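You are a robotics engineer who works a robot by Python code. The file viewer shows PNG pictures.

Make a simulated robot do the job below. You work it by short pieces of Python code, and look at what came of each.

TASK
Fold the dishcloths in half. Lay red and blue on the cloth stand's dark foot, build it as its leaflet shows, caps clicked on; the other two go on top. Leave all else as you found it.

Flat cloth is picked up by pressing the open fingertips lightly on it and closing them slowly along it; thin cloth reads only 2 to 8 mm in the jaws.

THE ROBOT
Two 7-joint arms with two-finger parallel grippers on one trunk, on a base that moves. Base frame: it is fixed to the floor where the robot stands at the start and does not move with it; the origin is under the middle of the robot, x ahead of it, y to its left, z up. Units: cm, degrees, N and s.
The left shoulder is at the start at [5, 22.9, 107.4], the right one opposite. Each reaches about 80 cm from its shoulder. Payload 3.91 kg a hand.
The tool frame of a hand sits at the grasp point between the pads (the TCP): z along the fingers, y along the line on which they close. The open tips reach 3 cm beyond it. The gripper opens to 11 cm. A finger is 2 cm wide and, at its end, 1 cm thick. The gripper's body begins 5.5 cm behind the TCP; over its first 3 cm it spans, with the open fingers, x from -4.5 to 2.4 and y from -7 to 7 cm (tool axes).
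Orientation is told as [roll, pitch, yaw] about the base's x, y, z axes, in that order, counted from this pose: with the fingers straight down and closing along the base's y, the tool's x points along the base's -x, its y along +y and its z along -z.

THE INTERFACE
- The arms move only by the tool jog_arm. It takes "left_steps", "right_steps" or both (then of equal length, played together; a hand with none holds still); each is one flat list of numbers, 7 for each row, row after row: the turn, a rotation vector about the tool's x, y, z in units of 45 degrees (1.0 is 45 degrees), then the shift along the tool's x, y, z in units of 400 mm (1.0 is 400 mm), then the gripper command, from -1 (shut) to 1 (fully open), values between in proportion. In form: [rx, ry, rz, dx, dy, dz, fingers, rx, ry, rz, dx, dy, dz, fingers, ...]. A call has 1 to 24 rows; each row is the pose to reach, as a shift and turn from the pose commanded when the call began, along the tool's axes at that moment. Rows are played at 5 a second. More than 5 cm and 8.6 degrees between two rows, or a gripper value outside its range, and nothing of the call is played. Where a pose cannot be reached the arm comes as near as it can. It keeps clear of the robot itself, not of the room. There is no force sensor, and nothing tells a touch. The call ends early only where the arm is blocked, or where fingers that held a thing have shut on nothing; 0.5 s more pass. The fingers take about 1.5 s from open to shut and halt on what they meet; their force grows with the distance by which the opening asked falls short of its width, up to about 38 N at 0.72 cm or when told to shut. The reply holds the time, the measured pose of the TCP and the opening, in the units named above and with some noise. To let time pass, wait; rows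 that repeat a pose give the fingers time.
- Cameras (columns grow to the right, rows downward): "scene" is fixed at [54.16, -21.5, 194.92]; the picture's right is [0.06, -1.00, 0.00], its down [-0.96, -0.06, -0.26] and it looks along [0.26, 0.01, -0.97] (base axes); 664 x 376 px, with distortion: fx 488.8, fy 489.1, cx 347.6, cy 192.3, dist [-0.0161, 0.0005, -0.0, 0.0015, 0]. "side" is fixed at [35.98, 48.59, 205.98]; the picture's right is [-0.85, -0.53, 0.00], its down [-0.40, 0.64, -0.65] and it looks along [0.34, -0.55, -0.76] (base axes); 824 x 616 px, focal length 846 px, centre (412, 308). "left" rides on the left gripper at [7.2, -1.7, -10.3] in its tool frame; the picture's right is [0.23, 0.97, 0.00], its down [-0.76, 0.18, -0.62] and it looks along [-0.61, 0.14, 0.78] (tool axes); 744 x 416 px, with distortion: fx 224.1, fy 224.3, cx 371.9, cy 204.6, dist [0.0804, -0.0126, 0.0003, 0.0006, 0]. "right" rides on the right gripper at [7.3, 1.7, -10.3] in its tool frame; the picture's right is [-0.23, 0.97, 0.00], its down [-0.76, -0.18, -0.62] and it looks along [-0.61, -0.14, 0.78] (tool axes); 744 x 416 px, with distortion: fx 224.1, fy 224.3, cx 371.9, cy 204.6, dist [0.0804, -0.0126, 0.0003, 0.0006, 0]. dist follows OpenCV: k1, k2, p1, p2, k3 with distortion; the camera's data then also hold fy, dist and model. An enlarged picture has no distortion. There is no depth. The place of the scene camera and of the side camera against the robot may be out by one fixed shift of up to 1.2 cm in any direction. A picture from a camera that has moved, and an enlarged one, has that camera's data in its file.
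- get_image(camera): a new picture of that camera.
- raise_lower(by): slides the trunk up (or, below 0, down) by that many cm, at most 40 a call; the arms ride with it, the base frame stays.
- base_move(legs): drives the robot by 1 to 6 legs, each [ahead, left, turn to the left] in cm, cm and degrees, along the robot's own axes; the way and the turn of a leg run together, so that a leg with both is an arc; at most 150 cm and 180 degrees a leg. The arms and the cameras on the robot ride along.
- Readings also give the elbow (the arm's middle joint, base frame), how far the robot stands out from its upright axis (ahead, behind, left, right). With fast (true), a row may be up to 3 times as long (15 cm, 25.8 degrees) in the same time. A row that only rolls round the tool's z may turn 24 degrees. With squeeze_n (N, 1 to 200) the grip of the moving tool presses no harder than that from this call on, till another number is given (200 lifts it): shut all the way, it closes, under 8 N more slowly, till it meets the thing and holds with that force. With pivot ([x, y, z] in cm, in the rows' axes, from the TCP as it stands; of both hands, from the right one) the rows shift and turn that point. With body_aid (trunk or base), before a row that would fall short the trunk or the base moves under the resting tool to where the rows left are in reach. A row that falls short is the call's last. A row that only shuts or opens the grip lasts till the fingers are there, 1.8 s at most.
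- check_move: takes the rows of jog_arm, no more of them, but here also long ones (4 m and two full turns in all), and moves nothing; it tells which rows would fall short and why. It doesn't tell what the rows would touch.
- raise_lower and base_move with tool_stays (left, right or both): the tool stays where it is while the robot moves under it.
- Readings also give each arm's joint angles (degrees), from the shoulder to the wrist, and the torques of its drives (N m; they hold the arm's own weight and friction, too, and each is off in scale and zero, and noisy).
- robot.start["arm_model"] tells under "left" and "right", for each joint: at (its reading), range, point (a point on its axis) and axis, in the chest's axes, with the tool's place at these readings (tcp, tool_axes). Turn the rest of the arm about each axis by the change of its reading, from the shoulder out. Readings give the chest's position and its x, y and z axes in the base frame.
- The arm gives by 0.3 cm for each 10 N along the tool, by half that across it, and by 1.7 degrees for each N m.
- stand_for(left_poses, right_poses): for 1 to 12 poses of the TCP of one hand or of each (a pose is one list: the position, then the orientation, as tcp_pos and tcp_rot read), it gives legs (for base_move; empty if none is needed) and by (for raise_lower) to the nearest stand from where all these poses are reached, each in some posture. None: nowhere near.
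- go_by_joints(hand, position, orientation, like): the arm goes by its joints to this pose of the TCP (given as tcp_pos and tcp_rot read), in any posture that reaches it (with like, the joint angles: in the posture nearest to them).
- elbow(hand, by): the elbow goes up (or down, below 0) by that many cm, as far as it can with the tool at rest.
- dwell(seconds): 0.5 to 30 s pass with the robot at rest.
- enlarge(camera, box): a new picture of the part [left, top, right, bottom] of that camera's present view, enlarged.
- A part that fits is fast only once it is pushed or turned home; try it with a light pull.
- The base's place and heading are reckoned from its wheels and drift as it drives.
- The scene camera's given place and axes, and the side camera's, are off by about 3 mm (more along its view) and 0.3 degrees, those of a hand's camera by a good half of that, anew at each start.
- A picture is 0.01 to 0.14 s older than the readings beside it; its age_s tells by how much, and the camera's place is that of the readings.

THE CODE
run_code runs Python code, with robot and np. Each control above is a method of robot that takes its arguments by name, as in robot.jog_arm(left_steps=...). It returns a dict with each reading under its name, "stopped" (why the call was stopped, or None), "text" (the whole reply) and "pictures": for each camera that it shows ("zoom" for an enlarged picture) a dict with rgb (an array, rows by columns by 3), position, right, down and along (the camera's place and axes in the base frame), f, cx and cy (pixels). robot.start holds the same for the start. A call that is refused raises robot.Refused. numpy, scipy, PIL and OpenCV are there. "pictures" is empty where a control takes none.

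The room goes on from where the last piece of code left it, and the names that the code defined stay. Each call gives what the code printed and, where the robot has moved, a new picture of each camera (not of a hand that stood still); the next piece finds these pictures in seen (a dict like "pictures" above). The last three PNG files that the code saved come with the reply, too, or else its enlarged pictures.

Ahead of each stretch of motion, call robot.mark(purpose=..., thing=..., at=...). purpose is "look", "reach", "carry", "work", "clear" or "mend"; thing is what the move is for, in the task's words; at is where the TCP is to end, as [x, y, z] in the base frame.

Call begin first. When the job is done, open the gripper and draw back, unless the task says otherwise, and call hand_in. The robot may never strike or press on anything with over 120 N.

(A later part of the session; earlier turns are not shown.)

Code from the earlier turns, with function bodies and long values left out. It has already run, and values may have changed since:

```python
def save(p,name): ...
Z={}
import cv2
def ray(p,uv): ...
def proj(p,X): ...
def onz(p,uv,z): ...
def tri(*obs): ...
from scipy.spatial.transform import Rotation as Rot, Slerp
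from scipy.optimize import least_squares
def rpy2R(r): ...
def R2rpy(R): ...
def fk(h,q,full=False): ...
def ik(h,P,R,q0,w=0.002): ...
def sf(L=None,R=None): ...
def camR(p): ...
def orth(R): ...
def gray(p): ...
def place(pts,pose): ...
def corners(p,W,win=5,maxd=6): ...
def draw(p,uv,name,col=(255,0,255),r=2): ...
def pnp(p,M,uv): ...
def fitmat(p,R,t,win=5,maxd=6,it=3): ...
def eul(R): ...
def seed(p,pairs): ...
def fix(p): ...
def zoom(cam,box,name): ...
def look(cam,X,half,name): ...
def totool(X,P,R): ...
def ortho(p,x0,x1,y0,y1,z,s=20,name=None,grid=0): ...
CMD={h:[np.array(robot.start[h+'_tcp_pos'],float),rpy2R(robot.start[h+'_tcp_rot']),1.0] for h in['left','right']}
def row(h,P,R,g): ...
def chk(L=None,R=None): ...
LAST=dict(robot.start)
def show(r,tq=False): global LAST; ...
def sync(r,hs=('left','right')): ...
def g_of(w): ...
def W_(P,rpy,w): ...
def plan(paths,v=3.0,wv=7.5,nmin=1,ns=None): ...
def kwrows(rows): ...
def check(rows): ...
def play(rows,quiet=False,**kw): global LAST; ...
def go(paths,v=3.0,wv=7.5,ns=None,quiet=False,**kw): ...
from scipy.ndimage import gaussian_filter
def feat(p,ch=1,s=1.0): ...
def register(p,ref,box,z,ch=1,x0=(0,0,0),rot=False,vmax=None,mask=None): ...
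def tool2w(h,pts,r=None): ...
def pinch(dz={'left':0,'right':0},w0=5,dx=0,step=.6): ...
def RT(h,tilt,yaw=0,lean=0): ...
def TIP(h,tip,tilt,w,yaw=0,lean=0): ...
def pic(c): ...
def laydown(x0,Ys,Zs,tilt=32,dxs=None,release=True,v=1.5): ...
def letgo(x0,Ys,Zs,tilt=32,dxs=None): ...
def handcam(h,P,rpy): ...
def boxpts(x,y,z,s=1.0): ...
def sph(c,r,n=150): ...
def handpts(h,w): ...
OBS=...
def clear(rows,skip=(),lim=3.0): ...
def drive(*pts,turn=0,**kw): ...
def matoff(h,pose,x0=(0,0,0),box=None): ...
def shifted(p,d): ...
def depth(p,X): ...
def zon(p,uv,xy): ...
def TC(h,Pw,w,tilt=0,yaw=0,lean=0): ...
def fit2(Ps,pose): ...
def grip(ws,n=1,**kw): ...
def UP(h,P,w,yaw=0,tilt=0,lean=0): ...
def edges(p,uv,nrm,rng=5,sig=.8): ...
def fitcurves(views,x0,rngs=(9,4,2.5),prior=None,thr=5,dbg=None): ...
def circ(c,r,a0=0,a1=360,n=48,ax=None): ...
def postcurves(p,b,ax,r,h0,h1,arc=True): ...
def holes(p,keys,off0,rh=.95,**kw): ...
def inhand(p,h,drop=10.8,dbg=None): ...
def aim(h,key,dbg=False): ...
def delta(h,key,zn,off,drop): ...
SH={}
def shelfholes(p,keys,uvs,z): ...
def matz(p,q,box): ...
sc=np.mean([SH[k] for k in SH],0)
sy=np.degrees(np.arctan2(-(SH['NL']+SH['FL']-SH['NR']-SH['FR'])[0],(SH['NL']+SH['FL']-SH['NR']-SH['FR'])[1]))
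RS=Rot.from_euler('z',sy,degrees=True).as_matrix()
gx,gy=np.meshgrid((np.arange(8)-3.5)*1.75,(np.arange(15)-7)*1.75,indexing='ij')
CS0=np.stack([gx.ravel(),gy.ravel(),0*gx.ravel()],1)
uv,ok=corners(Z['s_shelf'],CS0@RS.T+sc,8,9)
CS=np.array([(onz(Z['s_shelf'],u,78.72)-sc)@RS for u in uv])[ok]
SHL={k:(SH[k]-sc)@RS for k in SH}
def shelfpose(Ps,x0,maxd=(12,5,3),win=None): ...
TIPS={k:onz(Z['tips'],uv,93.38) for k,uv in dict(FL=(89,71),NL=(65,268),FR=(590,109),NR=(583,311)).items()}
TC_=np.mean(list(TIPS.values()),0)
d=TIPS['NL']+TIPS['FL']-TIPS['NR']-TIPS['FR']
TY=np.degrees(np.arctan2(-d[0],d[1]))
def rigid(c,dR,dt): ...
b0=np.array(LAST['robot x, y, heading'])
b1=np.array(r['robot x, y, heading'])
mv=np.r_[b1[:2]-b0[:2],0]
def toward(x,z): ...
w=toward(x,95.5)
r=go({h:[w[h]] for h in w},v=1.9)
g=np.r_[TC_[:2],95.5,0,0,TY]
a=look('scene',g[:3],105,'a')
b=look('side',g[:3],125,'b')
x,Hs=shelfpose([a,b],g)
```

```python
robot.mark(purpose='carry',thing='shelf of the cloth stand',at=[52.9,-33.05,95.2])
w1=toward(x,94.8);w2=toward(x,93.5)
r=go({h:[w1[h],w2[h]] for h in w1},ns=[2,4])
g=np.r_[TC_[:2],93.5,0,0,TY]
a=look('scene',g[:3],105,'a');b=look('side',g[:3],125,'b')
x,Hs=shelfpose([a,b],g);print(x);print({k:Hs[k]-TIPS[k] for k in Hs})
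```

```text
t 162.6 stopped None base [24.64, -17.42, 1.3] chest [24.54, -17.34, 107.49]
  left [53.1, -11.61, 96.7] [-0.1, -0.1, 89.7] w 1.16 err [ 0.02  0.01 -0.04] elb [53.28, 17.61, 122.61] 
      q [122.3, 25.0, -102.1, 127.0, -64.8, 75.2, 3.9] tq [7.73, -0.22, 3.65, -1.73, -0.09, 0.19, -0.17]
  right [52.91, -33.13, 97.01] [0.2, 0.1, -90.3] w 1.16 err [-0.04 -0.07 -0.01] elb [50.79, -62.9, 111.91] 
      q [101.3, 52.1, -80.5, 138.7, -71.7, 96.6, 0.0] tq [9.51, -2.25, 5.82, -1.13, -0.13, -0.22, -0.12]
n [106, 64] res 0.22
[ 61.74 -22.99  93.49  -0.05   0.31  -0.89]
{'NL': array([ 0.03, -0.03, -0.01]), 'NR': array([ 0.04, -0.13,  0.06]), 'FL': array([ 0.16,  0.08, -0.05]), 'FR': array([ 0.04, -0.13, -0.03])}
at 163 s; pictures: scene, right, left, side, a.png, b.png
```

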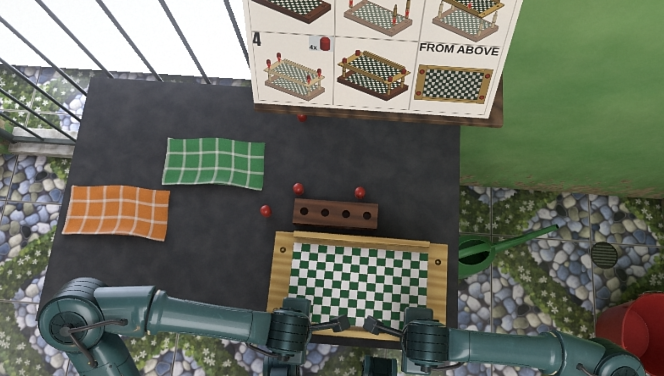

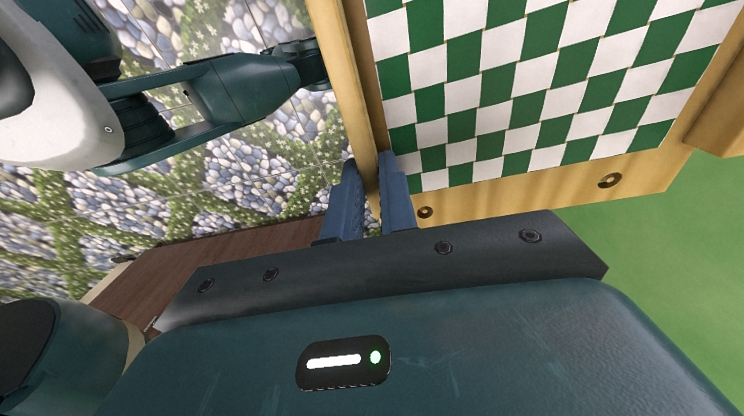

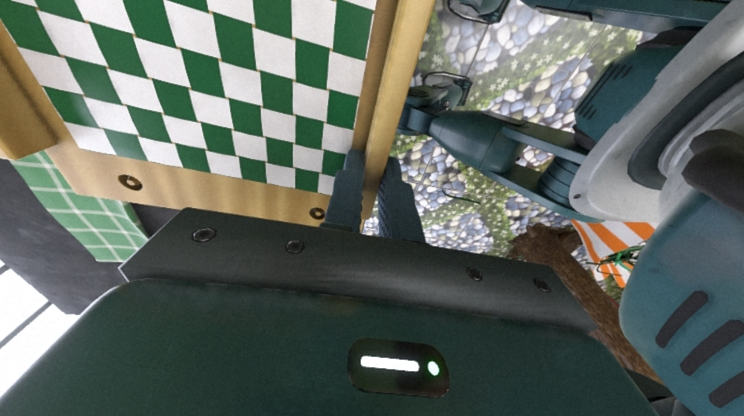

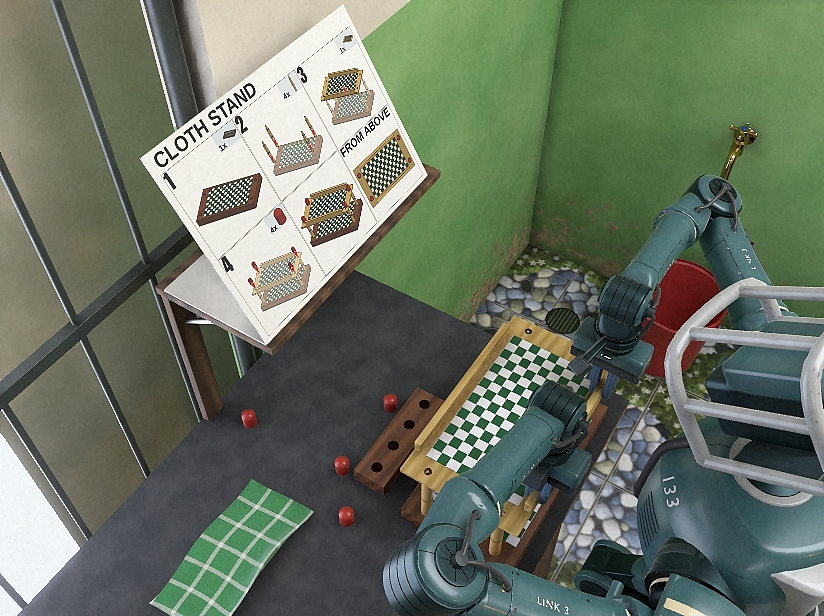

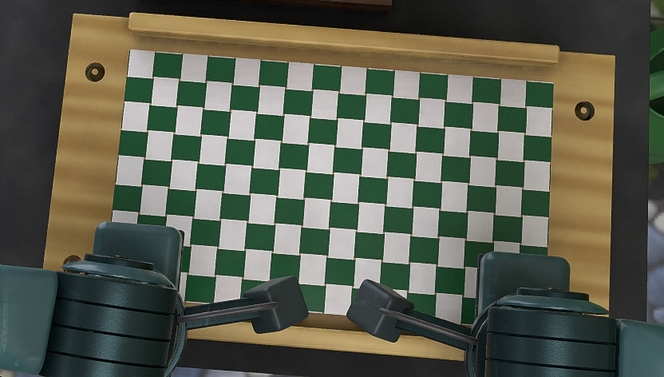

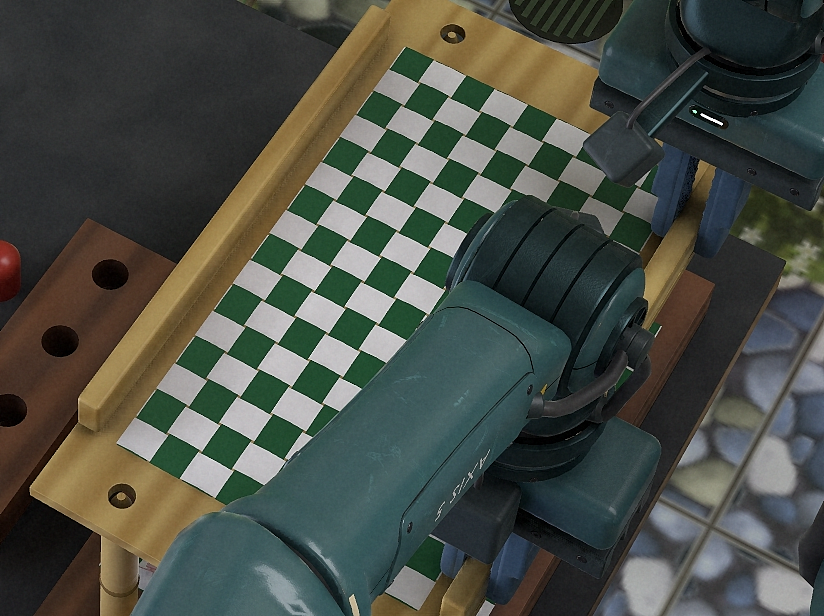

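```python
robot.mark(purpose='carry',thing='shelf of the cloth stand',at=[52.9,-33.05,95.15])
w=rigid(x[:3],np.eye(3),np.array([-.04,.04,-1.93]))
r=go({h:[w[h]] for h in w},ns=[4])
g=np.r_[TC_[:2],91.7,0,0,TY]
a=look('scene',g[:3],105,'a');b=look('side',g[:3],125,'b')
x,Hs=shelfpose([a,b],g);print(x);print({k:Hs[k]-TIPS[k] for k in Hs})
```

```text
t 164.0 stopped None base [24.64, -17.42, 1.3] chest [24.53, -17.34, 107.5]
  left [53.03, -11.57, 94.83] [-0.2, -0.1, 89.7] w 1.16 err [-0.01  0.01  0.02] elb [53.8, 17.31, 122.1] 
      q [121.2, 24.3, -104.7, 128.2, -67.8, 72.6, 5.1] tq [7.37, -0.56, 3.47, -1.62, -0.2, 0.17, -0.12]
  right [52.84, -33.03, 95.11] [0.3, 0.1, -90.3] w 1.16 err [-0.07 -0.01  0.02] elb [50.9, -62.89, 110.91] 
      q [98.7, 52.3, -82.3, 140.0, -75.6, 95.0, 0.4] tq [9.64, -2.24, 5.67, -0.9, -0.02, -0.09, -0.09]
n [106, 63] res 0.23
[ 61.67 -22.9   91.57  -0.02   0.26  -0.87]
{'NL': array([-0.04,  0.06, -1.93]), 'NR': array([-0.02, -0.05, -1.87]), 'FL': array([ 0.09,  0.17, -1.96]), 'FR': array([-0.02, -0.03, -1.95])}
at 164 s; pictures: scene, right, left, side, a.png, b.png
```

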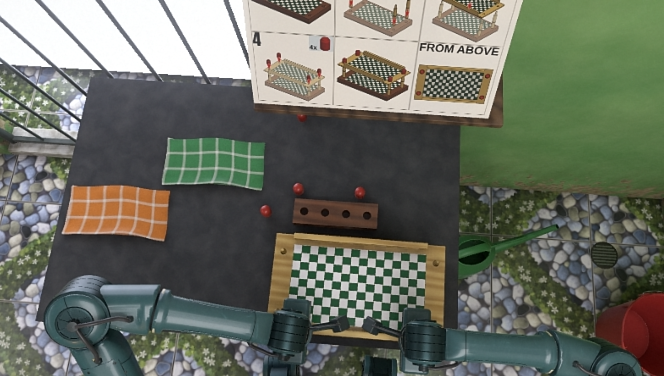

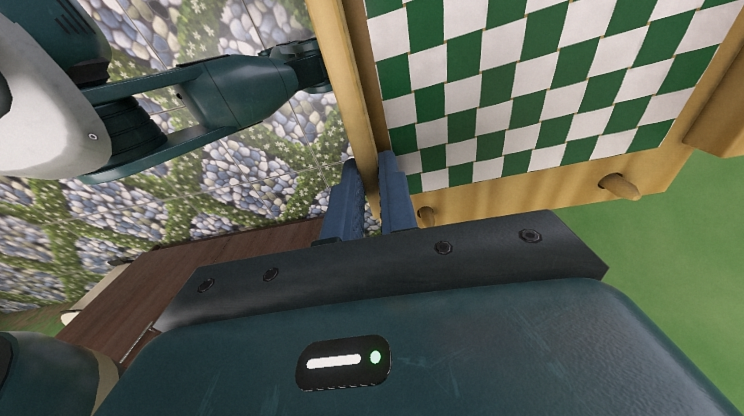

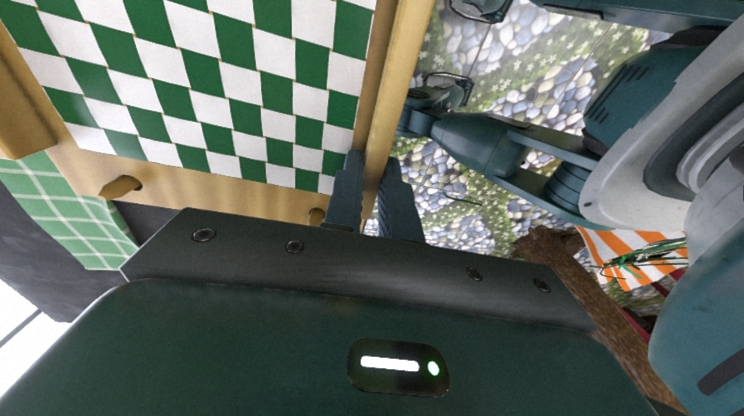

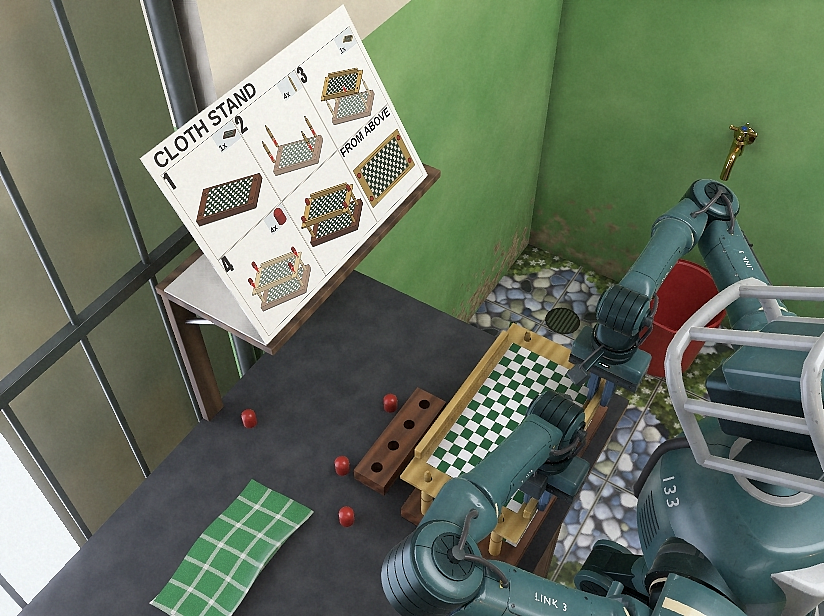

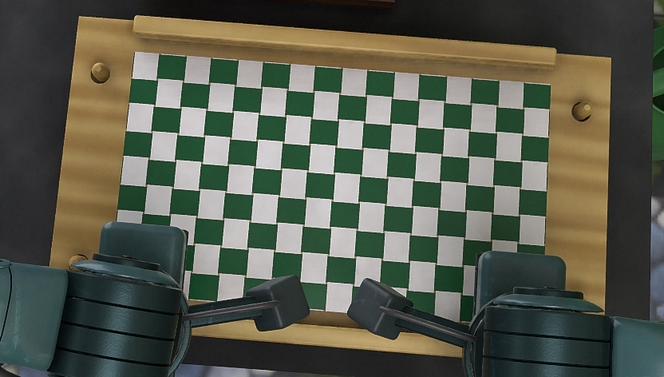

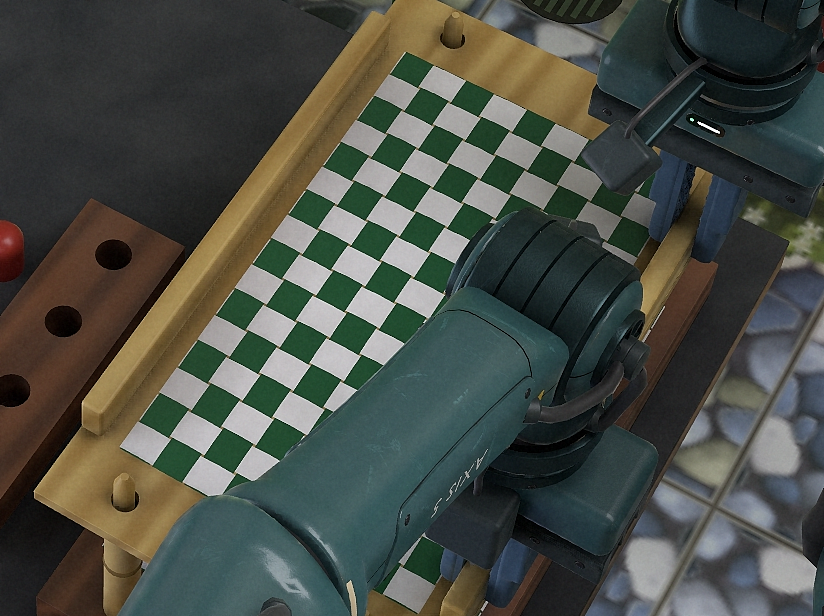

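```python
w=rigid(x[:3],np.eye(3),np.array([0,0,-.25]))
r=go({h:[w[h]] for h in w},ns=[1],quiet=True);print([round(r[h+'_tcp_pos'][2]-CMD[h][0][2],2) for h in w])
robot.mark(purpose='clear',thing='shelf of the cloth stand',at=[54,-33,99.5])
r=go({h:[(CMD[h][0]+[0,0,.1],CMD[h][1],g_of(3.2))] for h in w},ns=[3],quiet=True)
a=look('scene',g[:3],105,'a');b=look('side',g[:3],125,'b')
x,Hs=shelfpose([a,b],g);print(x)
OBS['top']=((52.3,72.7),(-40.5,-4.1),(90.7,91.7));OBS['railN']=((52.3,53.7),(-36.2,-8.1),(91,93.9));OBS['railF']=((71.2,72.7),(-36.4,-8.3),(91,93.9))
OBS['rack']=((77,83.2),(-26,-6.2),(77,80.8))
for k,c in dict(capA=(85.14,-7.32),capB=(85.22,-22.43),capC=(79.17,0),capD=(104.59,-6.5)).items(): OBS[k]=((c[0]-.5,c[0]+2),(c[1]-.5,c[1]+2.2),(77,80.8))
def RR(yaw,tilt=0,head=0):
    return Rot.from_euler('z',head,degrees=True).as_matrix()@Rot.from_euler('y',-tilt,degrees=True).as_matrix()@rpy2R([0,0,yaw])
def TP(tip,R,w): return W_(np.array(tip,float)-3*R[:,2],R,w)
P={'left':[TP([53.6,-11.3,95.6],RR(90),3.6),TP([63,-4,97.3],RR(90),4.2),TP([75,1.5,94.5],RR(90),4.6),TP([79.8,.6,83.3],RR(90),4.6)],
   'right':[TP([53.4,-33.2,95.9],RR(-90),3.6),TP([63,-30,97.8],RR(-125,4),4.2),TP([79,-23.5,95.3],RR(-165,10),4.6),TP([86,-21.3,83.6],RR(-180,14),4.6)]}
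rows=plan(P,v=[1.4,3,3.4,3]);print(len(rows['left']),clear(rows),check(rows))
```

```text
[np.float64(0.18), np.float64(0.2)]
n [106, 62] res 0.22
[ 61.7  -22.92  91.53  -0.06   0.08  -0.89]
19 {'left:top': np.float64(1.6), 'left:railN': np.float64(0.8), 'left:capC': np.float64(2.7), 'right:top': np.float64(1.9), 'right:railN': np.float64(0.9), 'right:railF': np.float64(2.4), 'right:ledge': np.float64(3.0), 'right:capB': np.float64(2.6)} every row is in reach
at 166 s; pictures: scene, right, left, side, a.png, b.png
```

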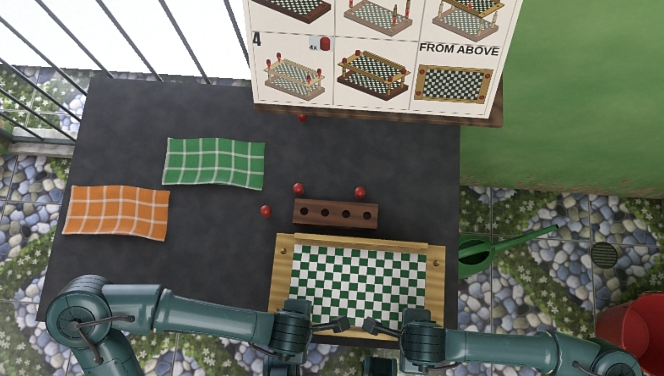

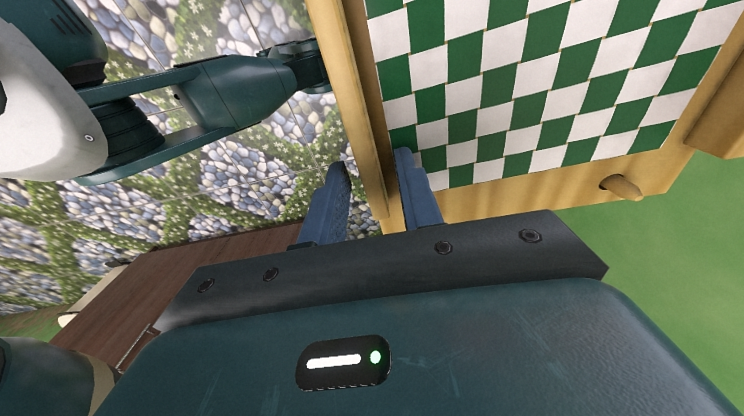

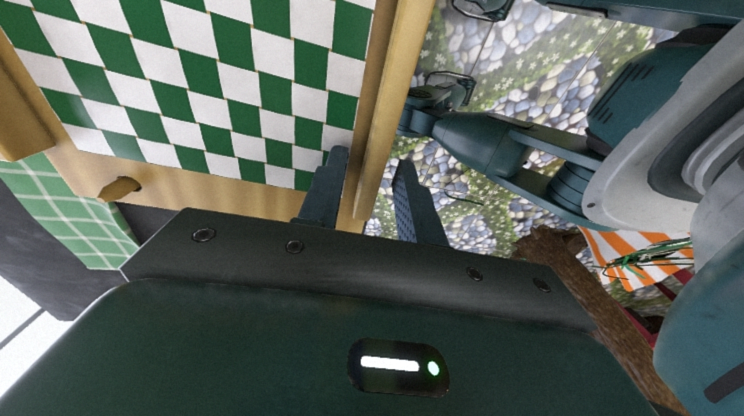

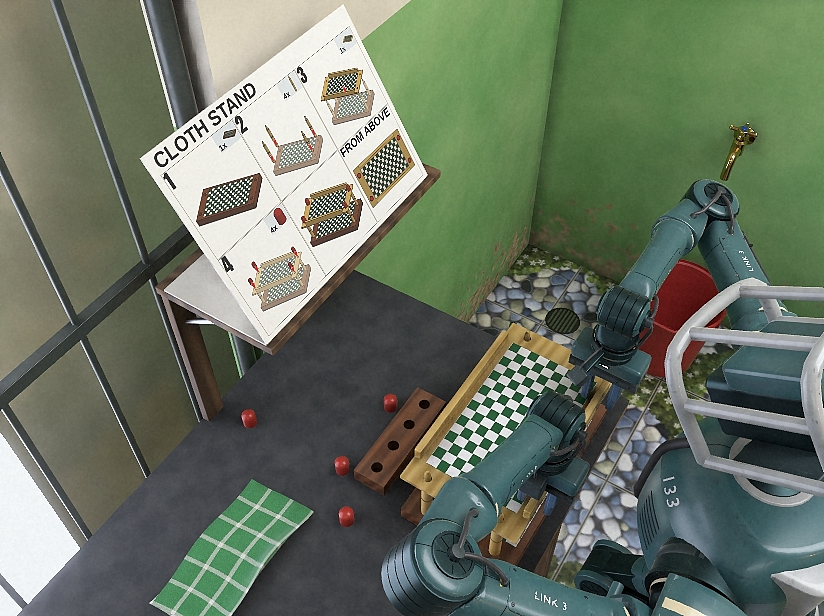

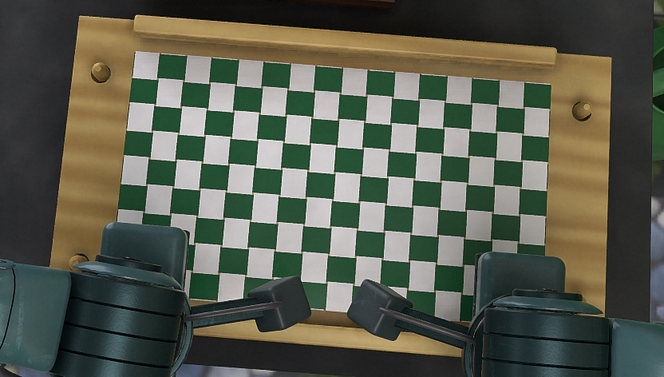

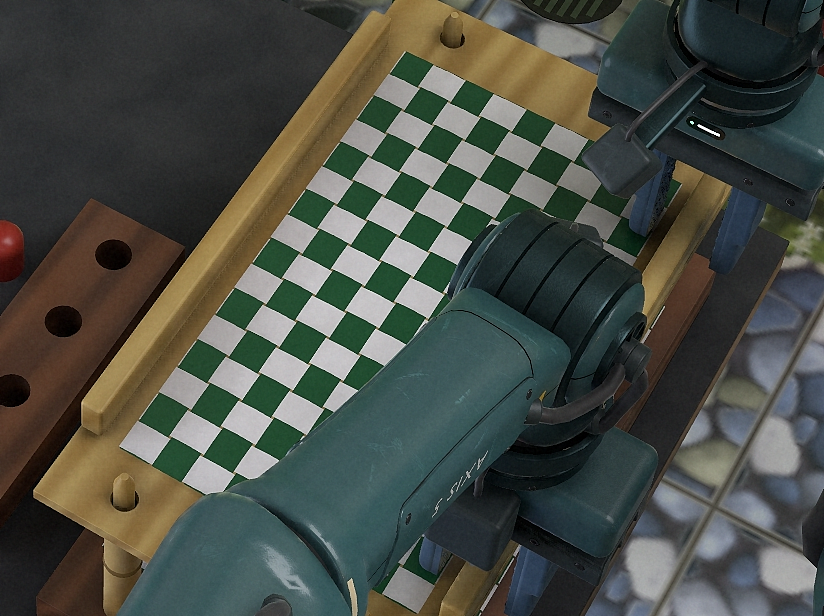

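```python
P['left'][0]=TP([53.1,-11.4,95.6],RR(90),3.6);P['right'][0]=TP([52.95,-33.1,95.9],RR(-90),3.6)
robot.mark(purpose='reach',thing='caps',at=[86,-21.3,81.4])
r=go(P,v=[1.4,3,3.4,3])
zoom('right',[300,70,450,190],'hr');zoom('left',[300,70,450,190],'hl');look('side',[104.6,-6.5,79],69,'capD');
```

```text
t 170.1 stopped None base [24.64, -17.42, 1.3] chest [24.51, -17.35, 107.64]
  left [79.73, 0.66, 86.26] [0.2, 0.2, 90.1] w 4.55 err [-0.07  0.06 -0.04] elb [56.82, 18.81, 111.9] 
      q [100.1, 27.1, -111.8, 73.8, -76.0, 76.4, -48.0] tq [11.82, -0.53, 4.03, -1.14, 0.11, 0.04, 0.11]
  right [85.24, -21.28, 86.53] [0.0, 13.9, -179.8] w 4.49 err [-0.03  0.02  0.02] elb [60.9, -43.78, 107.71] 
      q [90.6, 11.8, -96.7, 63.1, -97.7, 76.1, 54.1] tq [17.42, -0.47, 6.33, 0.71, -0.15, -0.2, -0.12]
at 170 s; pictures: scene, right, left, side, hr.png, hl.png, capD.png
```

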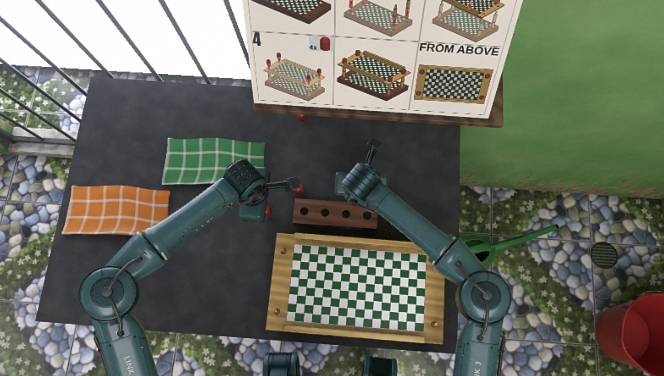

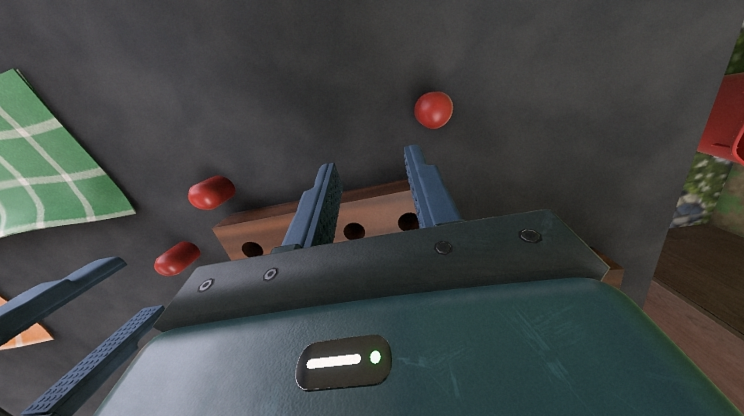

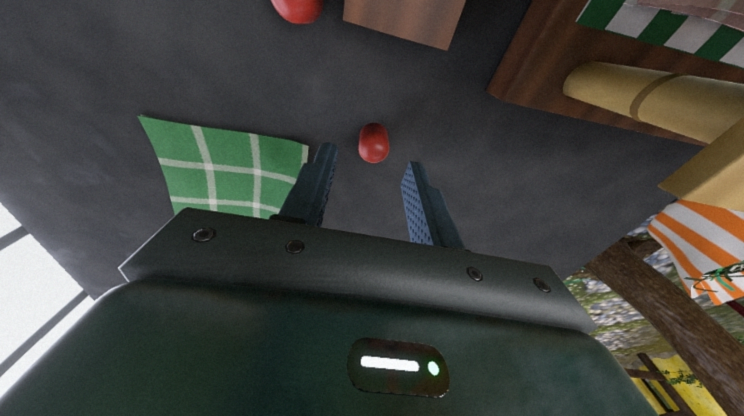

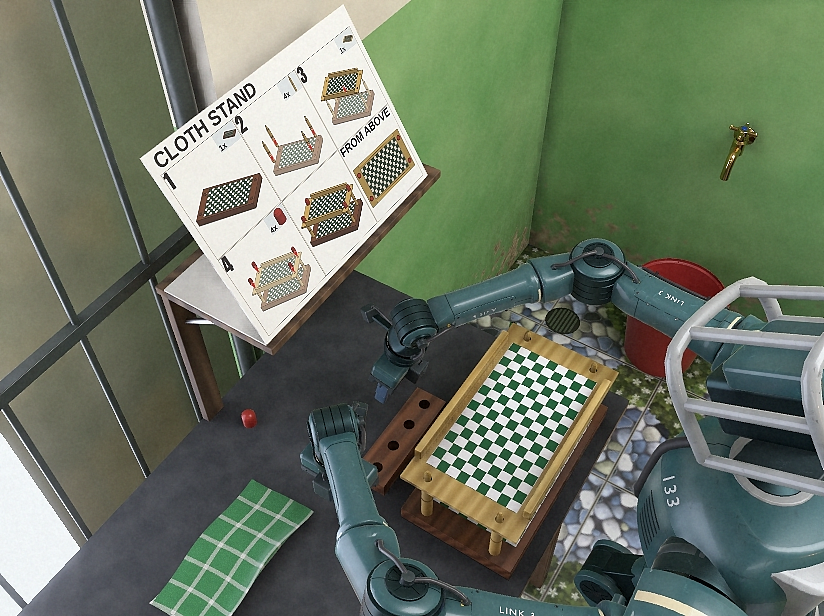

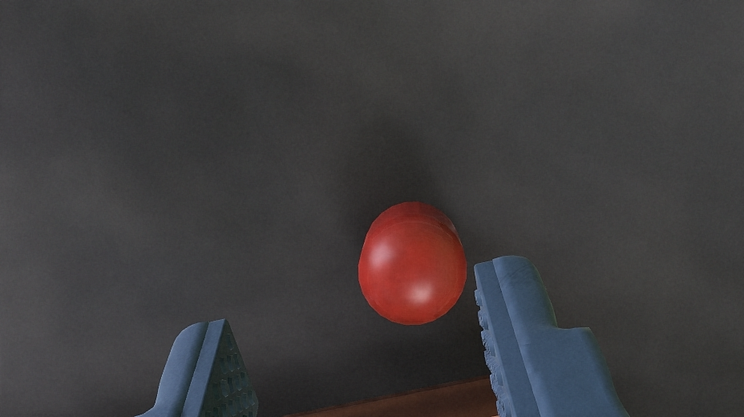

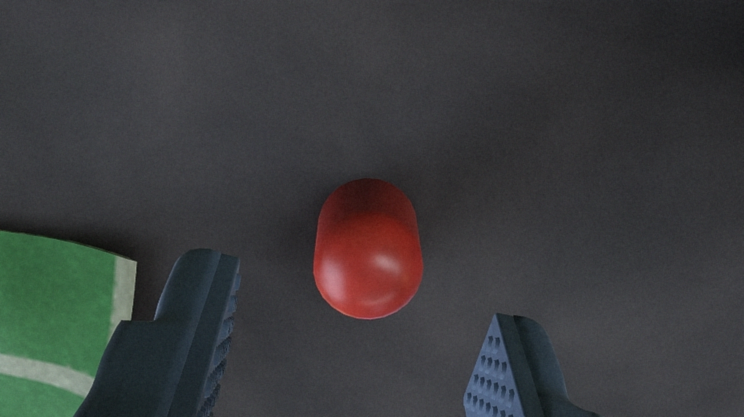

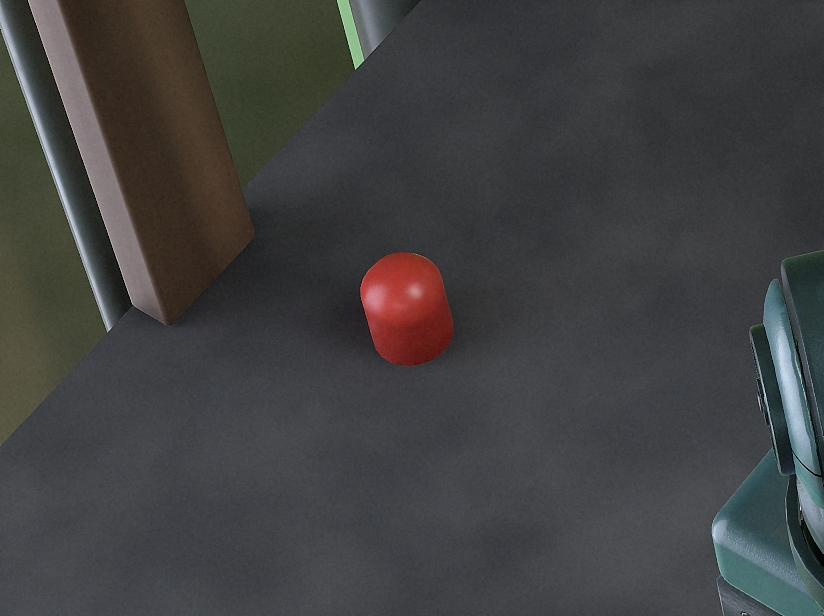

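```python
p=pic('right');save(p,'a.png');print(proj(p,[86,-21.3,79.2]),p['age_s'],seen['right']['age_s'])
def redblobs(p):
    from scipy.ndimage import label,center_of_mass
    I=np.asarray(p['rgb']).astype(float);m=(I[...,0]>1.9*I[...,1])&(I[...,0]>70);lab,n=label(m)
    return [(np.round(center_of_mass(lab==k)[::-1],1).tolist(),int((lab==k).sum())) for k in range(1,n+1) if (lab==k).sum()>150]
print('seen',redblobs(seen['right']));print('now',redblobs(p))
zoom('right',[280,50,520,200],'b');look('side',[85,-22,79],69,'c');
```

```text
[375.14 154.13] 0.077 0.077
seen [([726.3, 122.0], 2769), ([432.4, 109.1], 1016), ([206.8, 195.0], 670), ([175.1, 259.7], 658)]
now [([726.3, 122.0], 2765), ([432.4, 109.2], 1018), ([207.1, 195.0], 678), ([175.2, 259.7], 667)]
at 170 s; pictures: a.png, b.png, c.png
```

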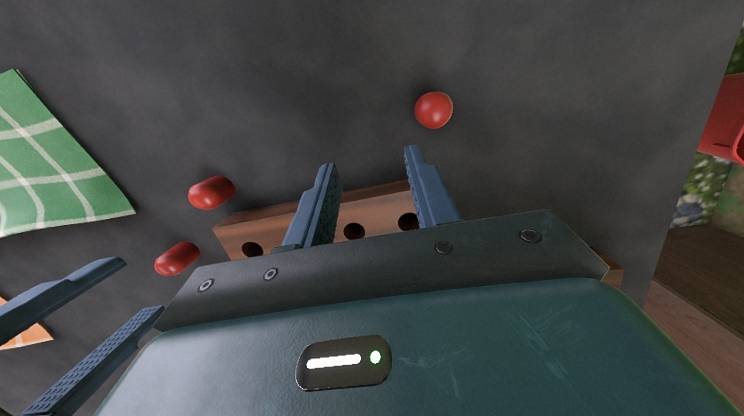

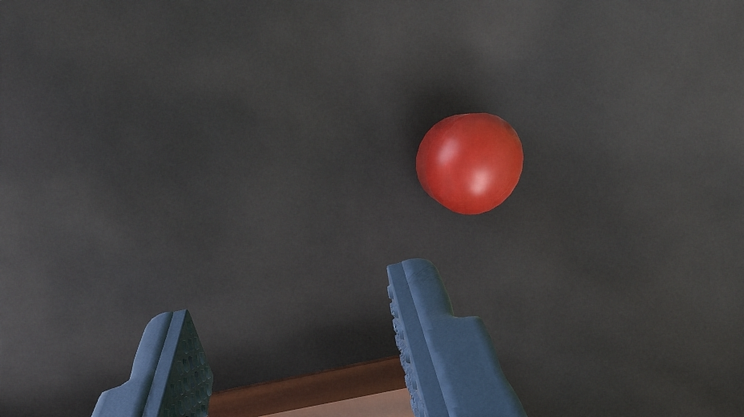

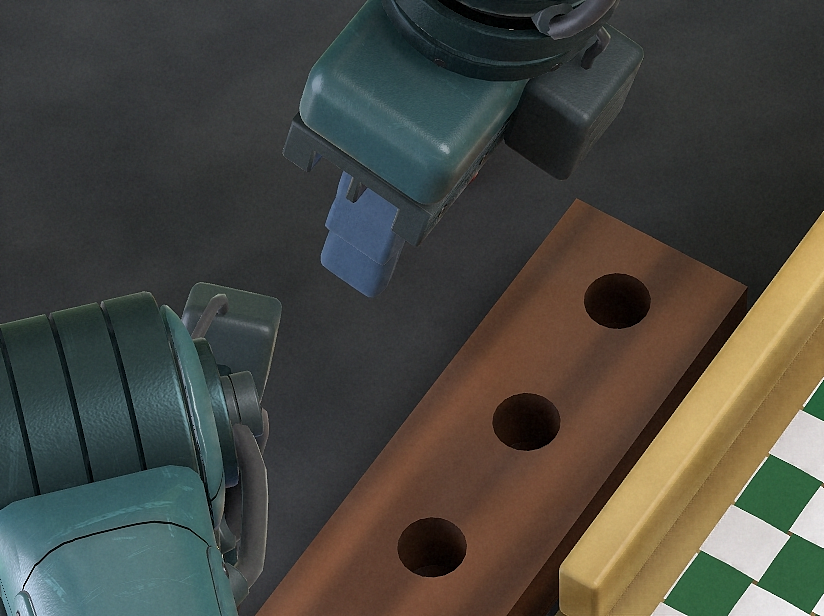

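```python
p=pic('right');print(onz(p,(433,110),79.4),'first zoom',onz(Z['hr'],(412,262),79.4))
print('rack corner now',onz(Z['c'],(576,199),80.8),'was [82.19,-26.89]')
z=zoom('right',[371,75,495,145],'a')
X=onz(p,(433,110),79.4)-[.8,1.1,0];look('scene',X,56,'b')
def capcurves(p,b,r=1.2,h=1.9,ax=(0,0,1)): return postcurves(p,np.array(b,float),ax,r,.15,h)
# shape from the untouched far cap
zd=Z['capD'];xd,e,n=fitcurves([(zd,lambda x:capcurves(zd,[x[0],x[1],77.85],x[2]))],[104.6,-6.5,1.2],rngs=(14,6,2.5));print('capD',xd,e,'top',zon(zd,(402,270),xd[:2]))
hl=Z['hl'];xc,e,n=fitcurves([(hl,lambda x:capcurves(hl,[x[0],x[1],77.65],x[2]))],[79.8,.6,1.2],rngs=(14,6,2.5),dbg=['c.png']);print('capC',xc,e)
```

```text
[ 88.34 -26.27  79.4 ] first zoom [ 86.46 -22.33  79.4 ]
rack corner now [ 82.27 -26.89  80.8 ] was [82.19,-26.89]
capD [104.68  -6.42   1.2 ] 0.0883841569922039 top [104.58  -6.54  81.03]
capC [79.6   0.73  1.21] 0.12205321872258518
at 170 s; pictures: a.png, b.png, c.png
```

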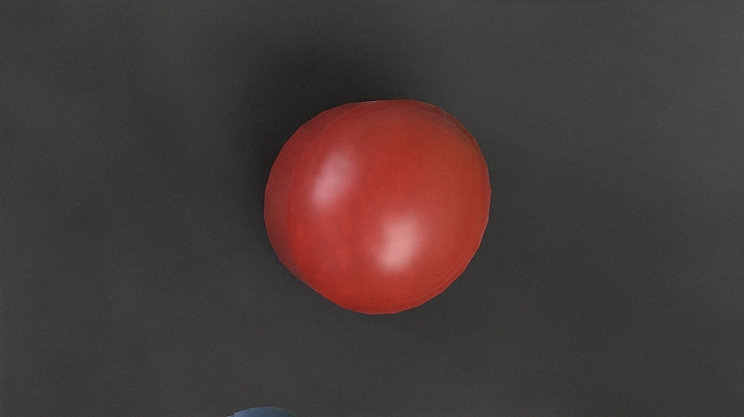

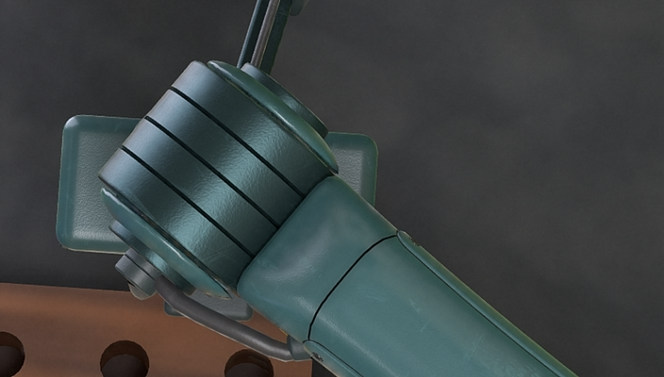

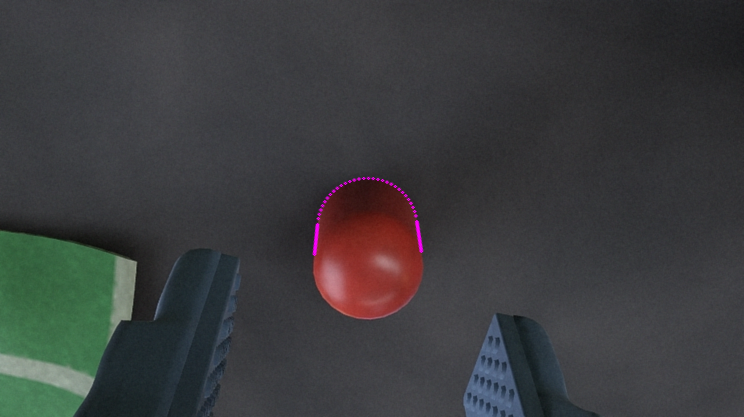

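```python
from scipy.spatial import ConvexHull
z=Z['a']
def caphull(p,b,ax=(0,0,1),prof=((0,1.2),(2.35,1.2),(2.7,1.08),(2.95,.8),(3.1,.4))):
    ax=np.array(ax,float);ax/=np.linalg.norm(ax)
    X=np.vstack([circ(np.array(b)+ax*hh,rr,0,355,72,ax) for hh,rr in prof]);u=proj(p,X);return u[ConvexHull(u).vertices]
def redmask(p,seed_):
    from scipy.ndimage import label,binary_fill_holes
    I=gaussian_filter(np.asarray(p['rgb']).astype(float),(.7,.7,0));m=binary_fill_holes((I[...,0]>1.75*I[...,1]+4));lab,n=label(m)
    return lab==lab[int(seed_[1]),int(seed_[0])]
def fitcap(p,b0,free=(0,1),dbg=None):
    m=redmask(p,proj(p,np.array(b0)+[0,0,1.5]));c=max(cv2.findContours(m.astype(np.uint8),cv2.RETR_EXTERNAL,cv2.CHAIN_APPROX_NONE)[0],key=len)[::3,0].astype(float)
    b0=np.array(b0,float)
    def B(x): b=b0.copy();b[list(free)]=x;return b
    def f(x):
        H=ConvexHull(caphull(p,B(x))).equations;return (c@H[:,:2].T+H[:,2]).max(1)+.5
    s=least_squares(f,b0[list(free)],loss='cauchy',f_scale=1.5)
    if dbg: draw(p,caphull(p,B(s.x)),dbg,col=(0,255,255),r=1)
    return B(s.x),round(float(np.median(abs(s.fun))),2)
print('D',fitcap(Z['capD'],[104.68,-6.42,77.85],dbg='c.png'))
cC=fitcap(Z['hl'],[79.6,.73,77.65],dbg='b.png');print('C',cC)
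cB=fitcap(z,[88.3,-26.3,77.85],dbg='a2.png');print('B',cB)
```

```text
D (array([104.67,  -6.39,  77.85]), 0.47)
C (array([79.61,  0.72, 77.65]), 0.63)
B (array([ 88.32, -26.26,  77.85]), 0.8)
at 170 s; pictures: c.png, b.png, a2.png
```

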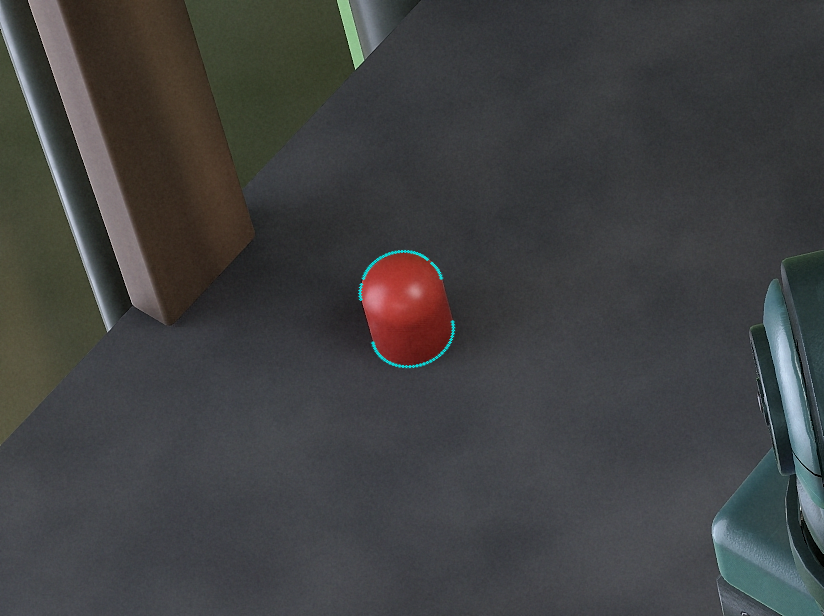

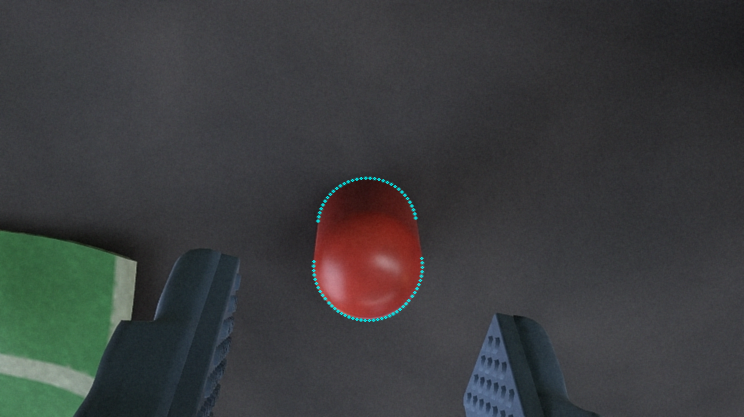

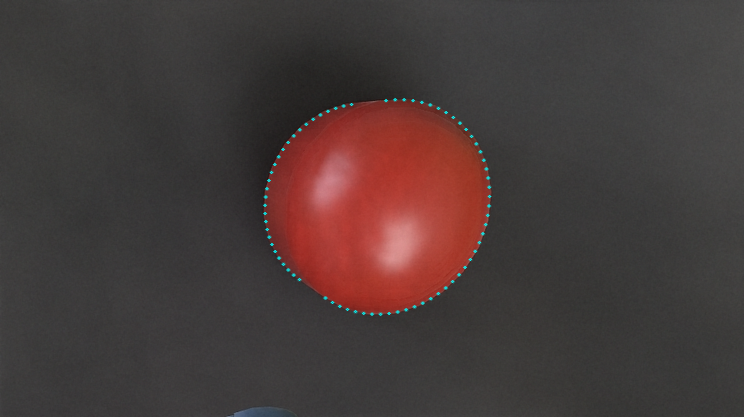

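```python
robot.mark(purpose='reach',thing='caps',at=[87.8,-26.2,81.7])
RB=RR(-180,14);RC=RR(90)
P={'right':[TP([88.45,-26.2,82.2],RB,4.6),TP([88.5,-26.2,78.8],RB,3.9)],'left':[TP([79.53,.68,82],RC,4.6),TP([79.53,.68,78.32],RC,3.9)]}
r=go(P,ns=[3,4],quiet=True)
a=zoom('right',[310,110,434,190],'hr');b=zoom('left',[310,110,434,190],'hl')
try:
    print(fitcap(a,cB[0]),fitcap(b,cC[0]))
    okk=np.linalg.norm(fitcap(a,cB[0])[0]-cB[0])<.35 and np.linalg.norm(fitcap(b,cC[0])[0]-cC[0])<.35
except Exception as ex: okk=False;print(ex)
if okk:
    r=grip({'left':0,'right':0})
    zoom('right',[310,110,434,190],'hr');zoom('left',[310,110,434,190],'hl')
```

```text
(array([ 88.57, -26.77,  77.85]), 1.06) (array([79.6 ,  0.73, 77.65]), 5.78)
at 172 s; pictures: scene, right, left, side, hr.png, hl.png
```

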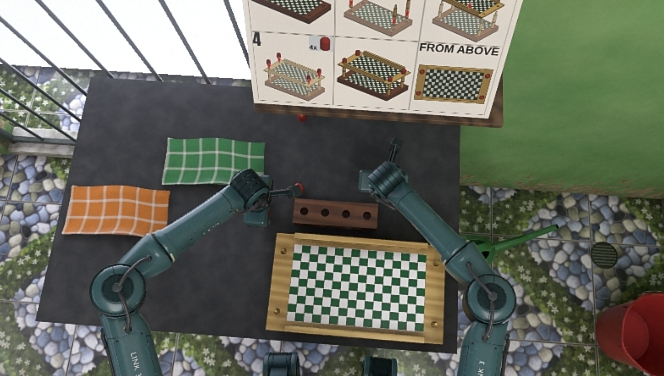

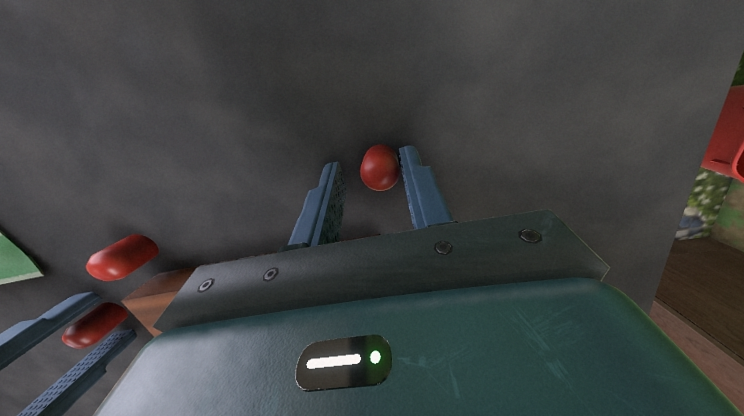

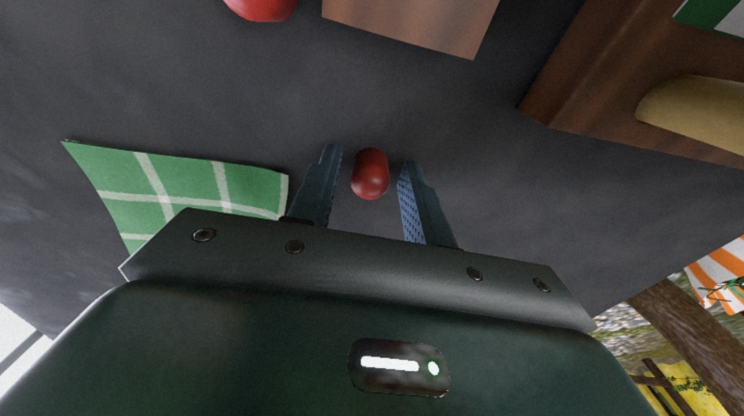

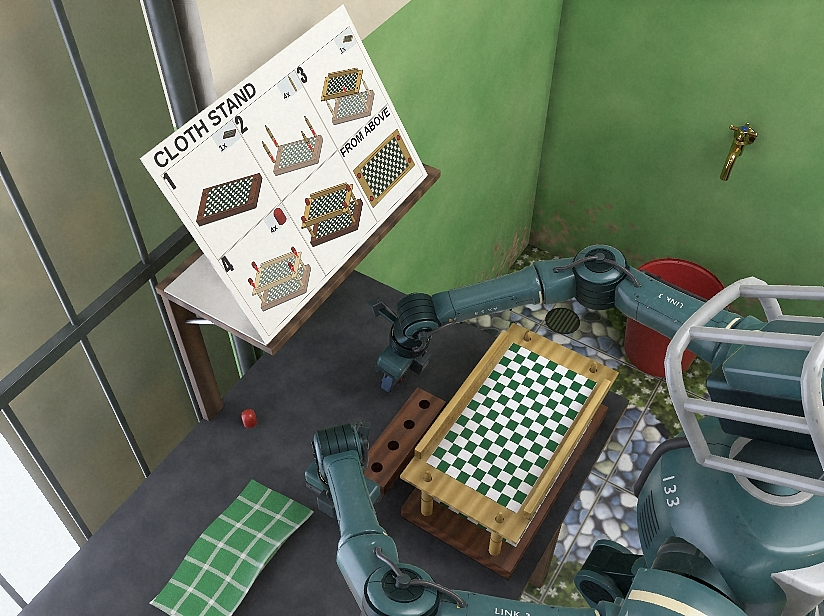

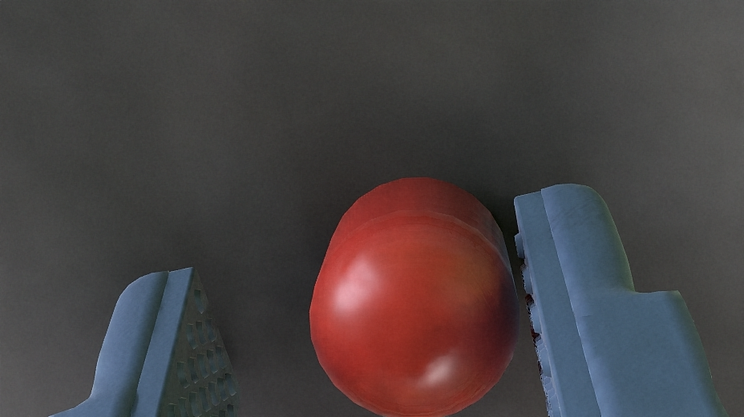

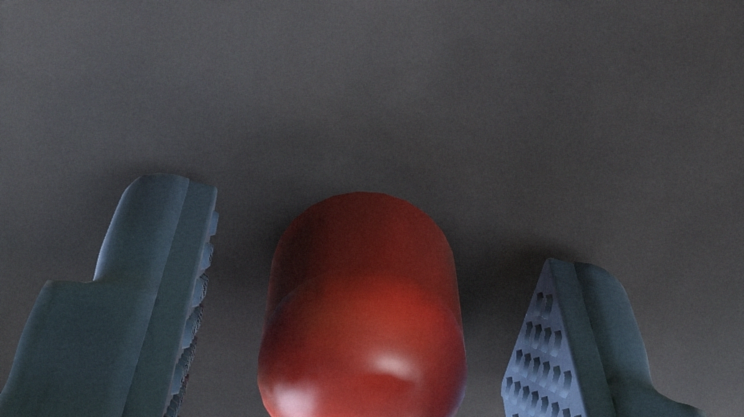

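```python
a=zoom('right',[310,125,434,205],'hr');cB=fitcap(a,[88.57,-26.77,77.85]);print(cB)
robot.mark(purpose='reach',thing='caps',at=[88,-26.7,81.7])
r=go({'right':[TP([cB[0][0]+.18,cB[0][1]+.05,78.8],RB,3.3)],'left':[(CMD['left'][0],CMD['left'][1],g_of(3.3))]},ns=[1],quiet=True)
r=grip({'left':0,'right':0})
a=zoom('right',[305,130,440,210],'hr');b=zoom('left',[305,130,440,210],'hl')
def capfit(p,b0,free_z=False,dbg=None,ax=(0,0,1)):
    if free_z: x,e,n=fitcurves([(p,lambda x:postcurves(p,x[:3],ax,1.205,.1,.3)[2:]+[c for c in postcurves(p,x[:3],ax,1.205,.1,.6,arc=False)])],b0,rngs=(12,5,2.5),dbg=[dbg]);return x,e
    x,e,n=fitcurves([(p,lambda x:postcurves(p,np.r_[x[:2],b0[2]],ax,1.205,.1,.3)[2:])],b0[:2],rngs=(12,5,2.5),dbg=[dbg]);return np.r_[x,b0[2]],e
INH={}
for h,p,b0,nm in[('right',a,cB[0],'hr'),('left',b,cC[0],'hl')]:
    c,e=capfit(p,b0,dbg=nm+'.png');Rm=rpy2R(r[h+'_tcp_rot']);INH[h]=Rm.T@(c-np.array(r[h+'_tcp_pos']));print(h,c,e,'in tool',INH[h])
```

```text
(array([ 88.56, -26.77,  77.85]), 0.9)
t 173.6 stopped None base [24.64, -17.42, 1.3] chest [24.51, -17.36, 107.64]
  left [79.48, 0.65, 81.28] [0.2, 0.1, 90.0] w 2.24 err [-0.05 -0.03 -0.04] elb [57.21, 18.6, 109.39] 
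      q [95.1, 26.5, -113.1, 73.2, -78.9, 71.7, -47.5] tq [11.28, -0.9, 4.04, -1.08, 0.18, 0.15, 0.05]
  right [88.0, -26.76, 81.69] [-0.2, 14.0, -179.9] w 2.28 err [-0.02 -0.04 -0.02] elb [60.49, -45.71, 105.09] 
      q [85.6, 15.4, -97.5, 57.2, -99.0, 70.3, 45.9] tq [17.46, -1.29, 5.84, 0.97, -0.05, -0.13, -0.15]
right [ 88.57 -26.65  77.85] 0.307118839024375 in tool [-0.37 -0.1   3.87]
left [79.55  0.72 77.65] 0.19029085926935851 in tool [-0.07 -0.08  3.63]
at 174 s; pictures: scene, right, left, side, hr.png, hl.png
```

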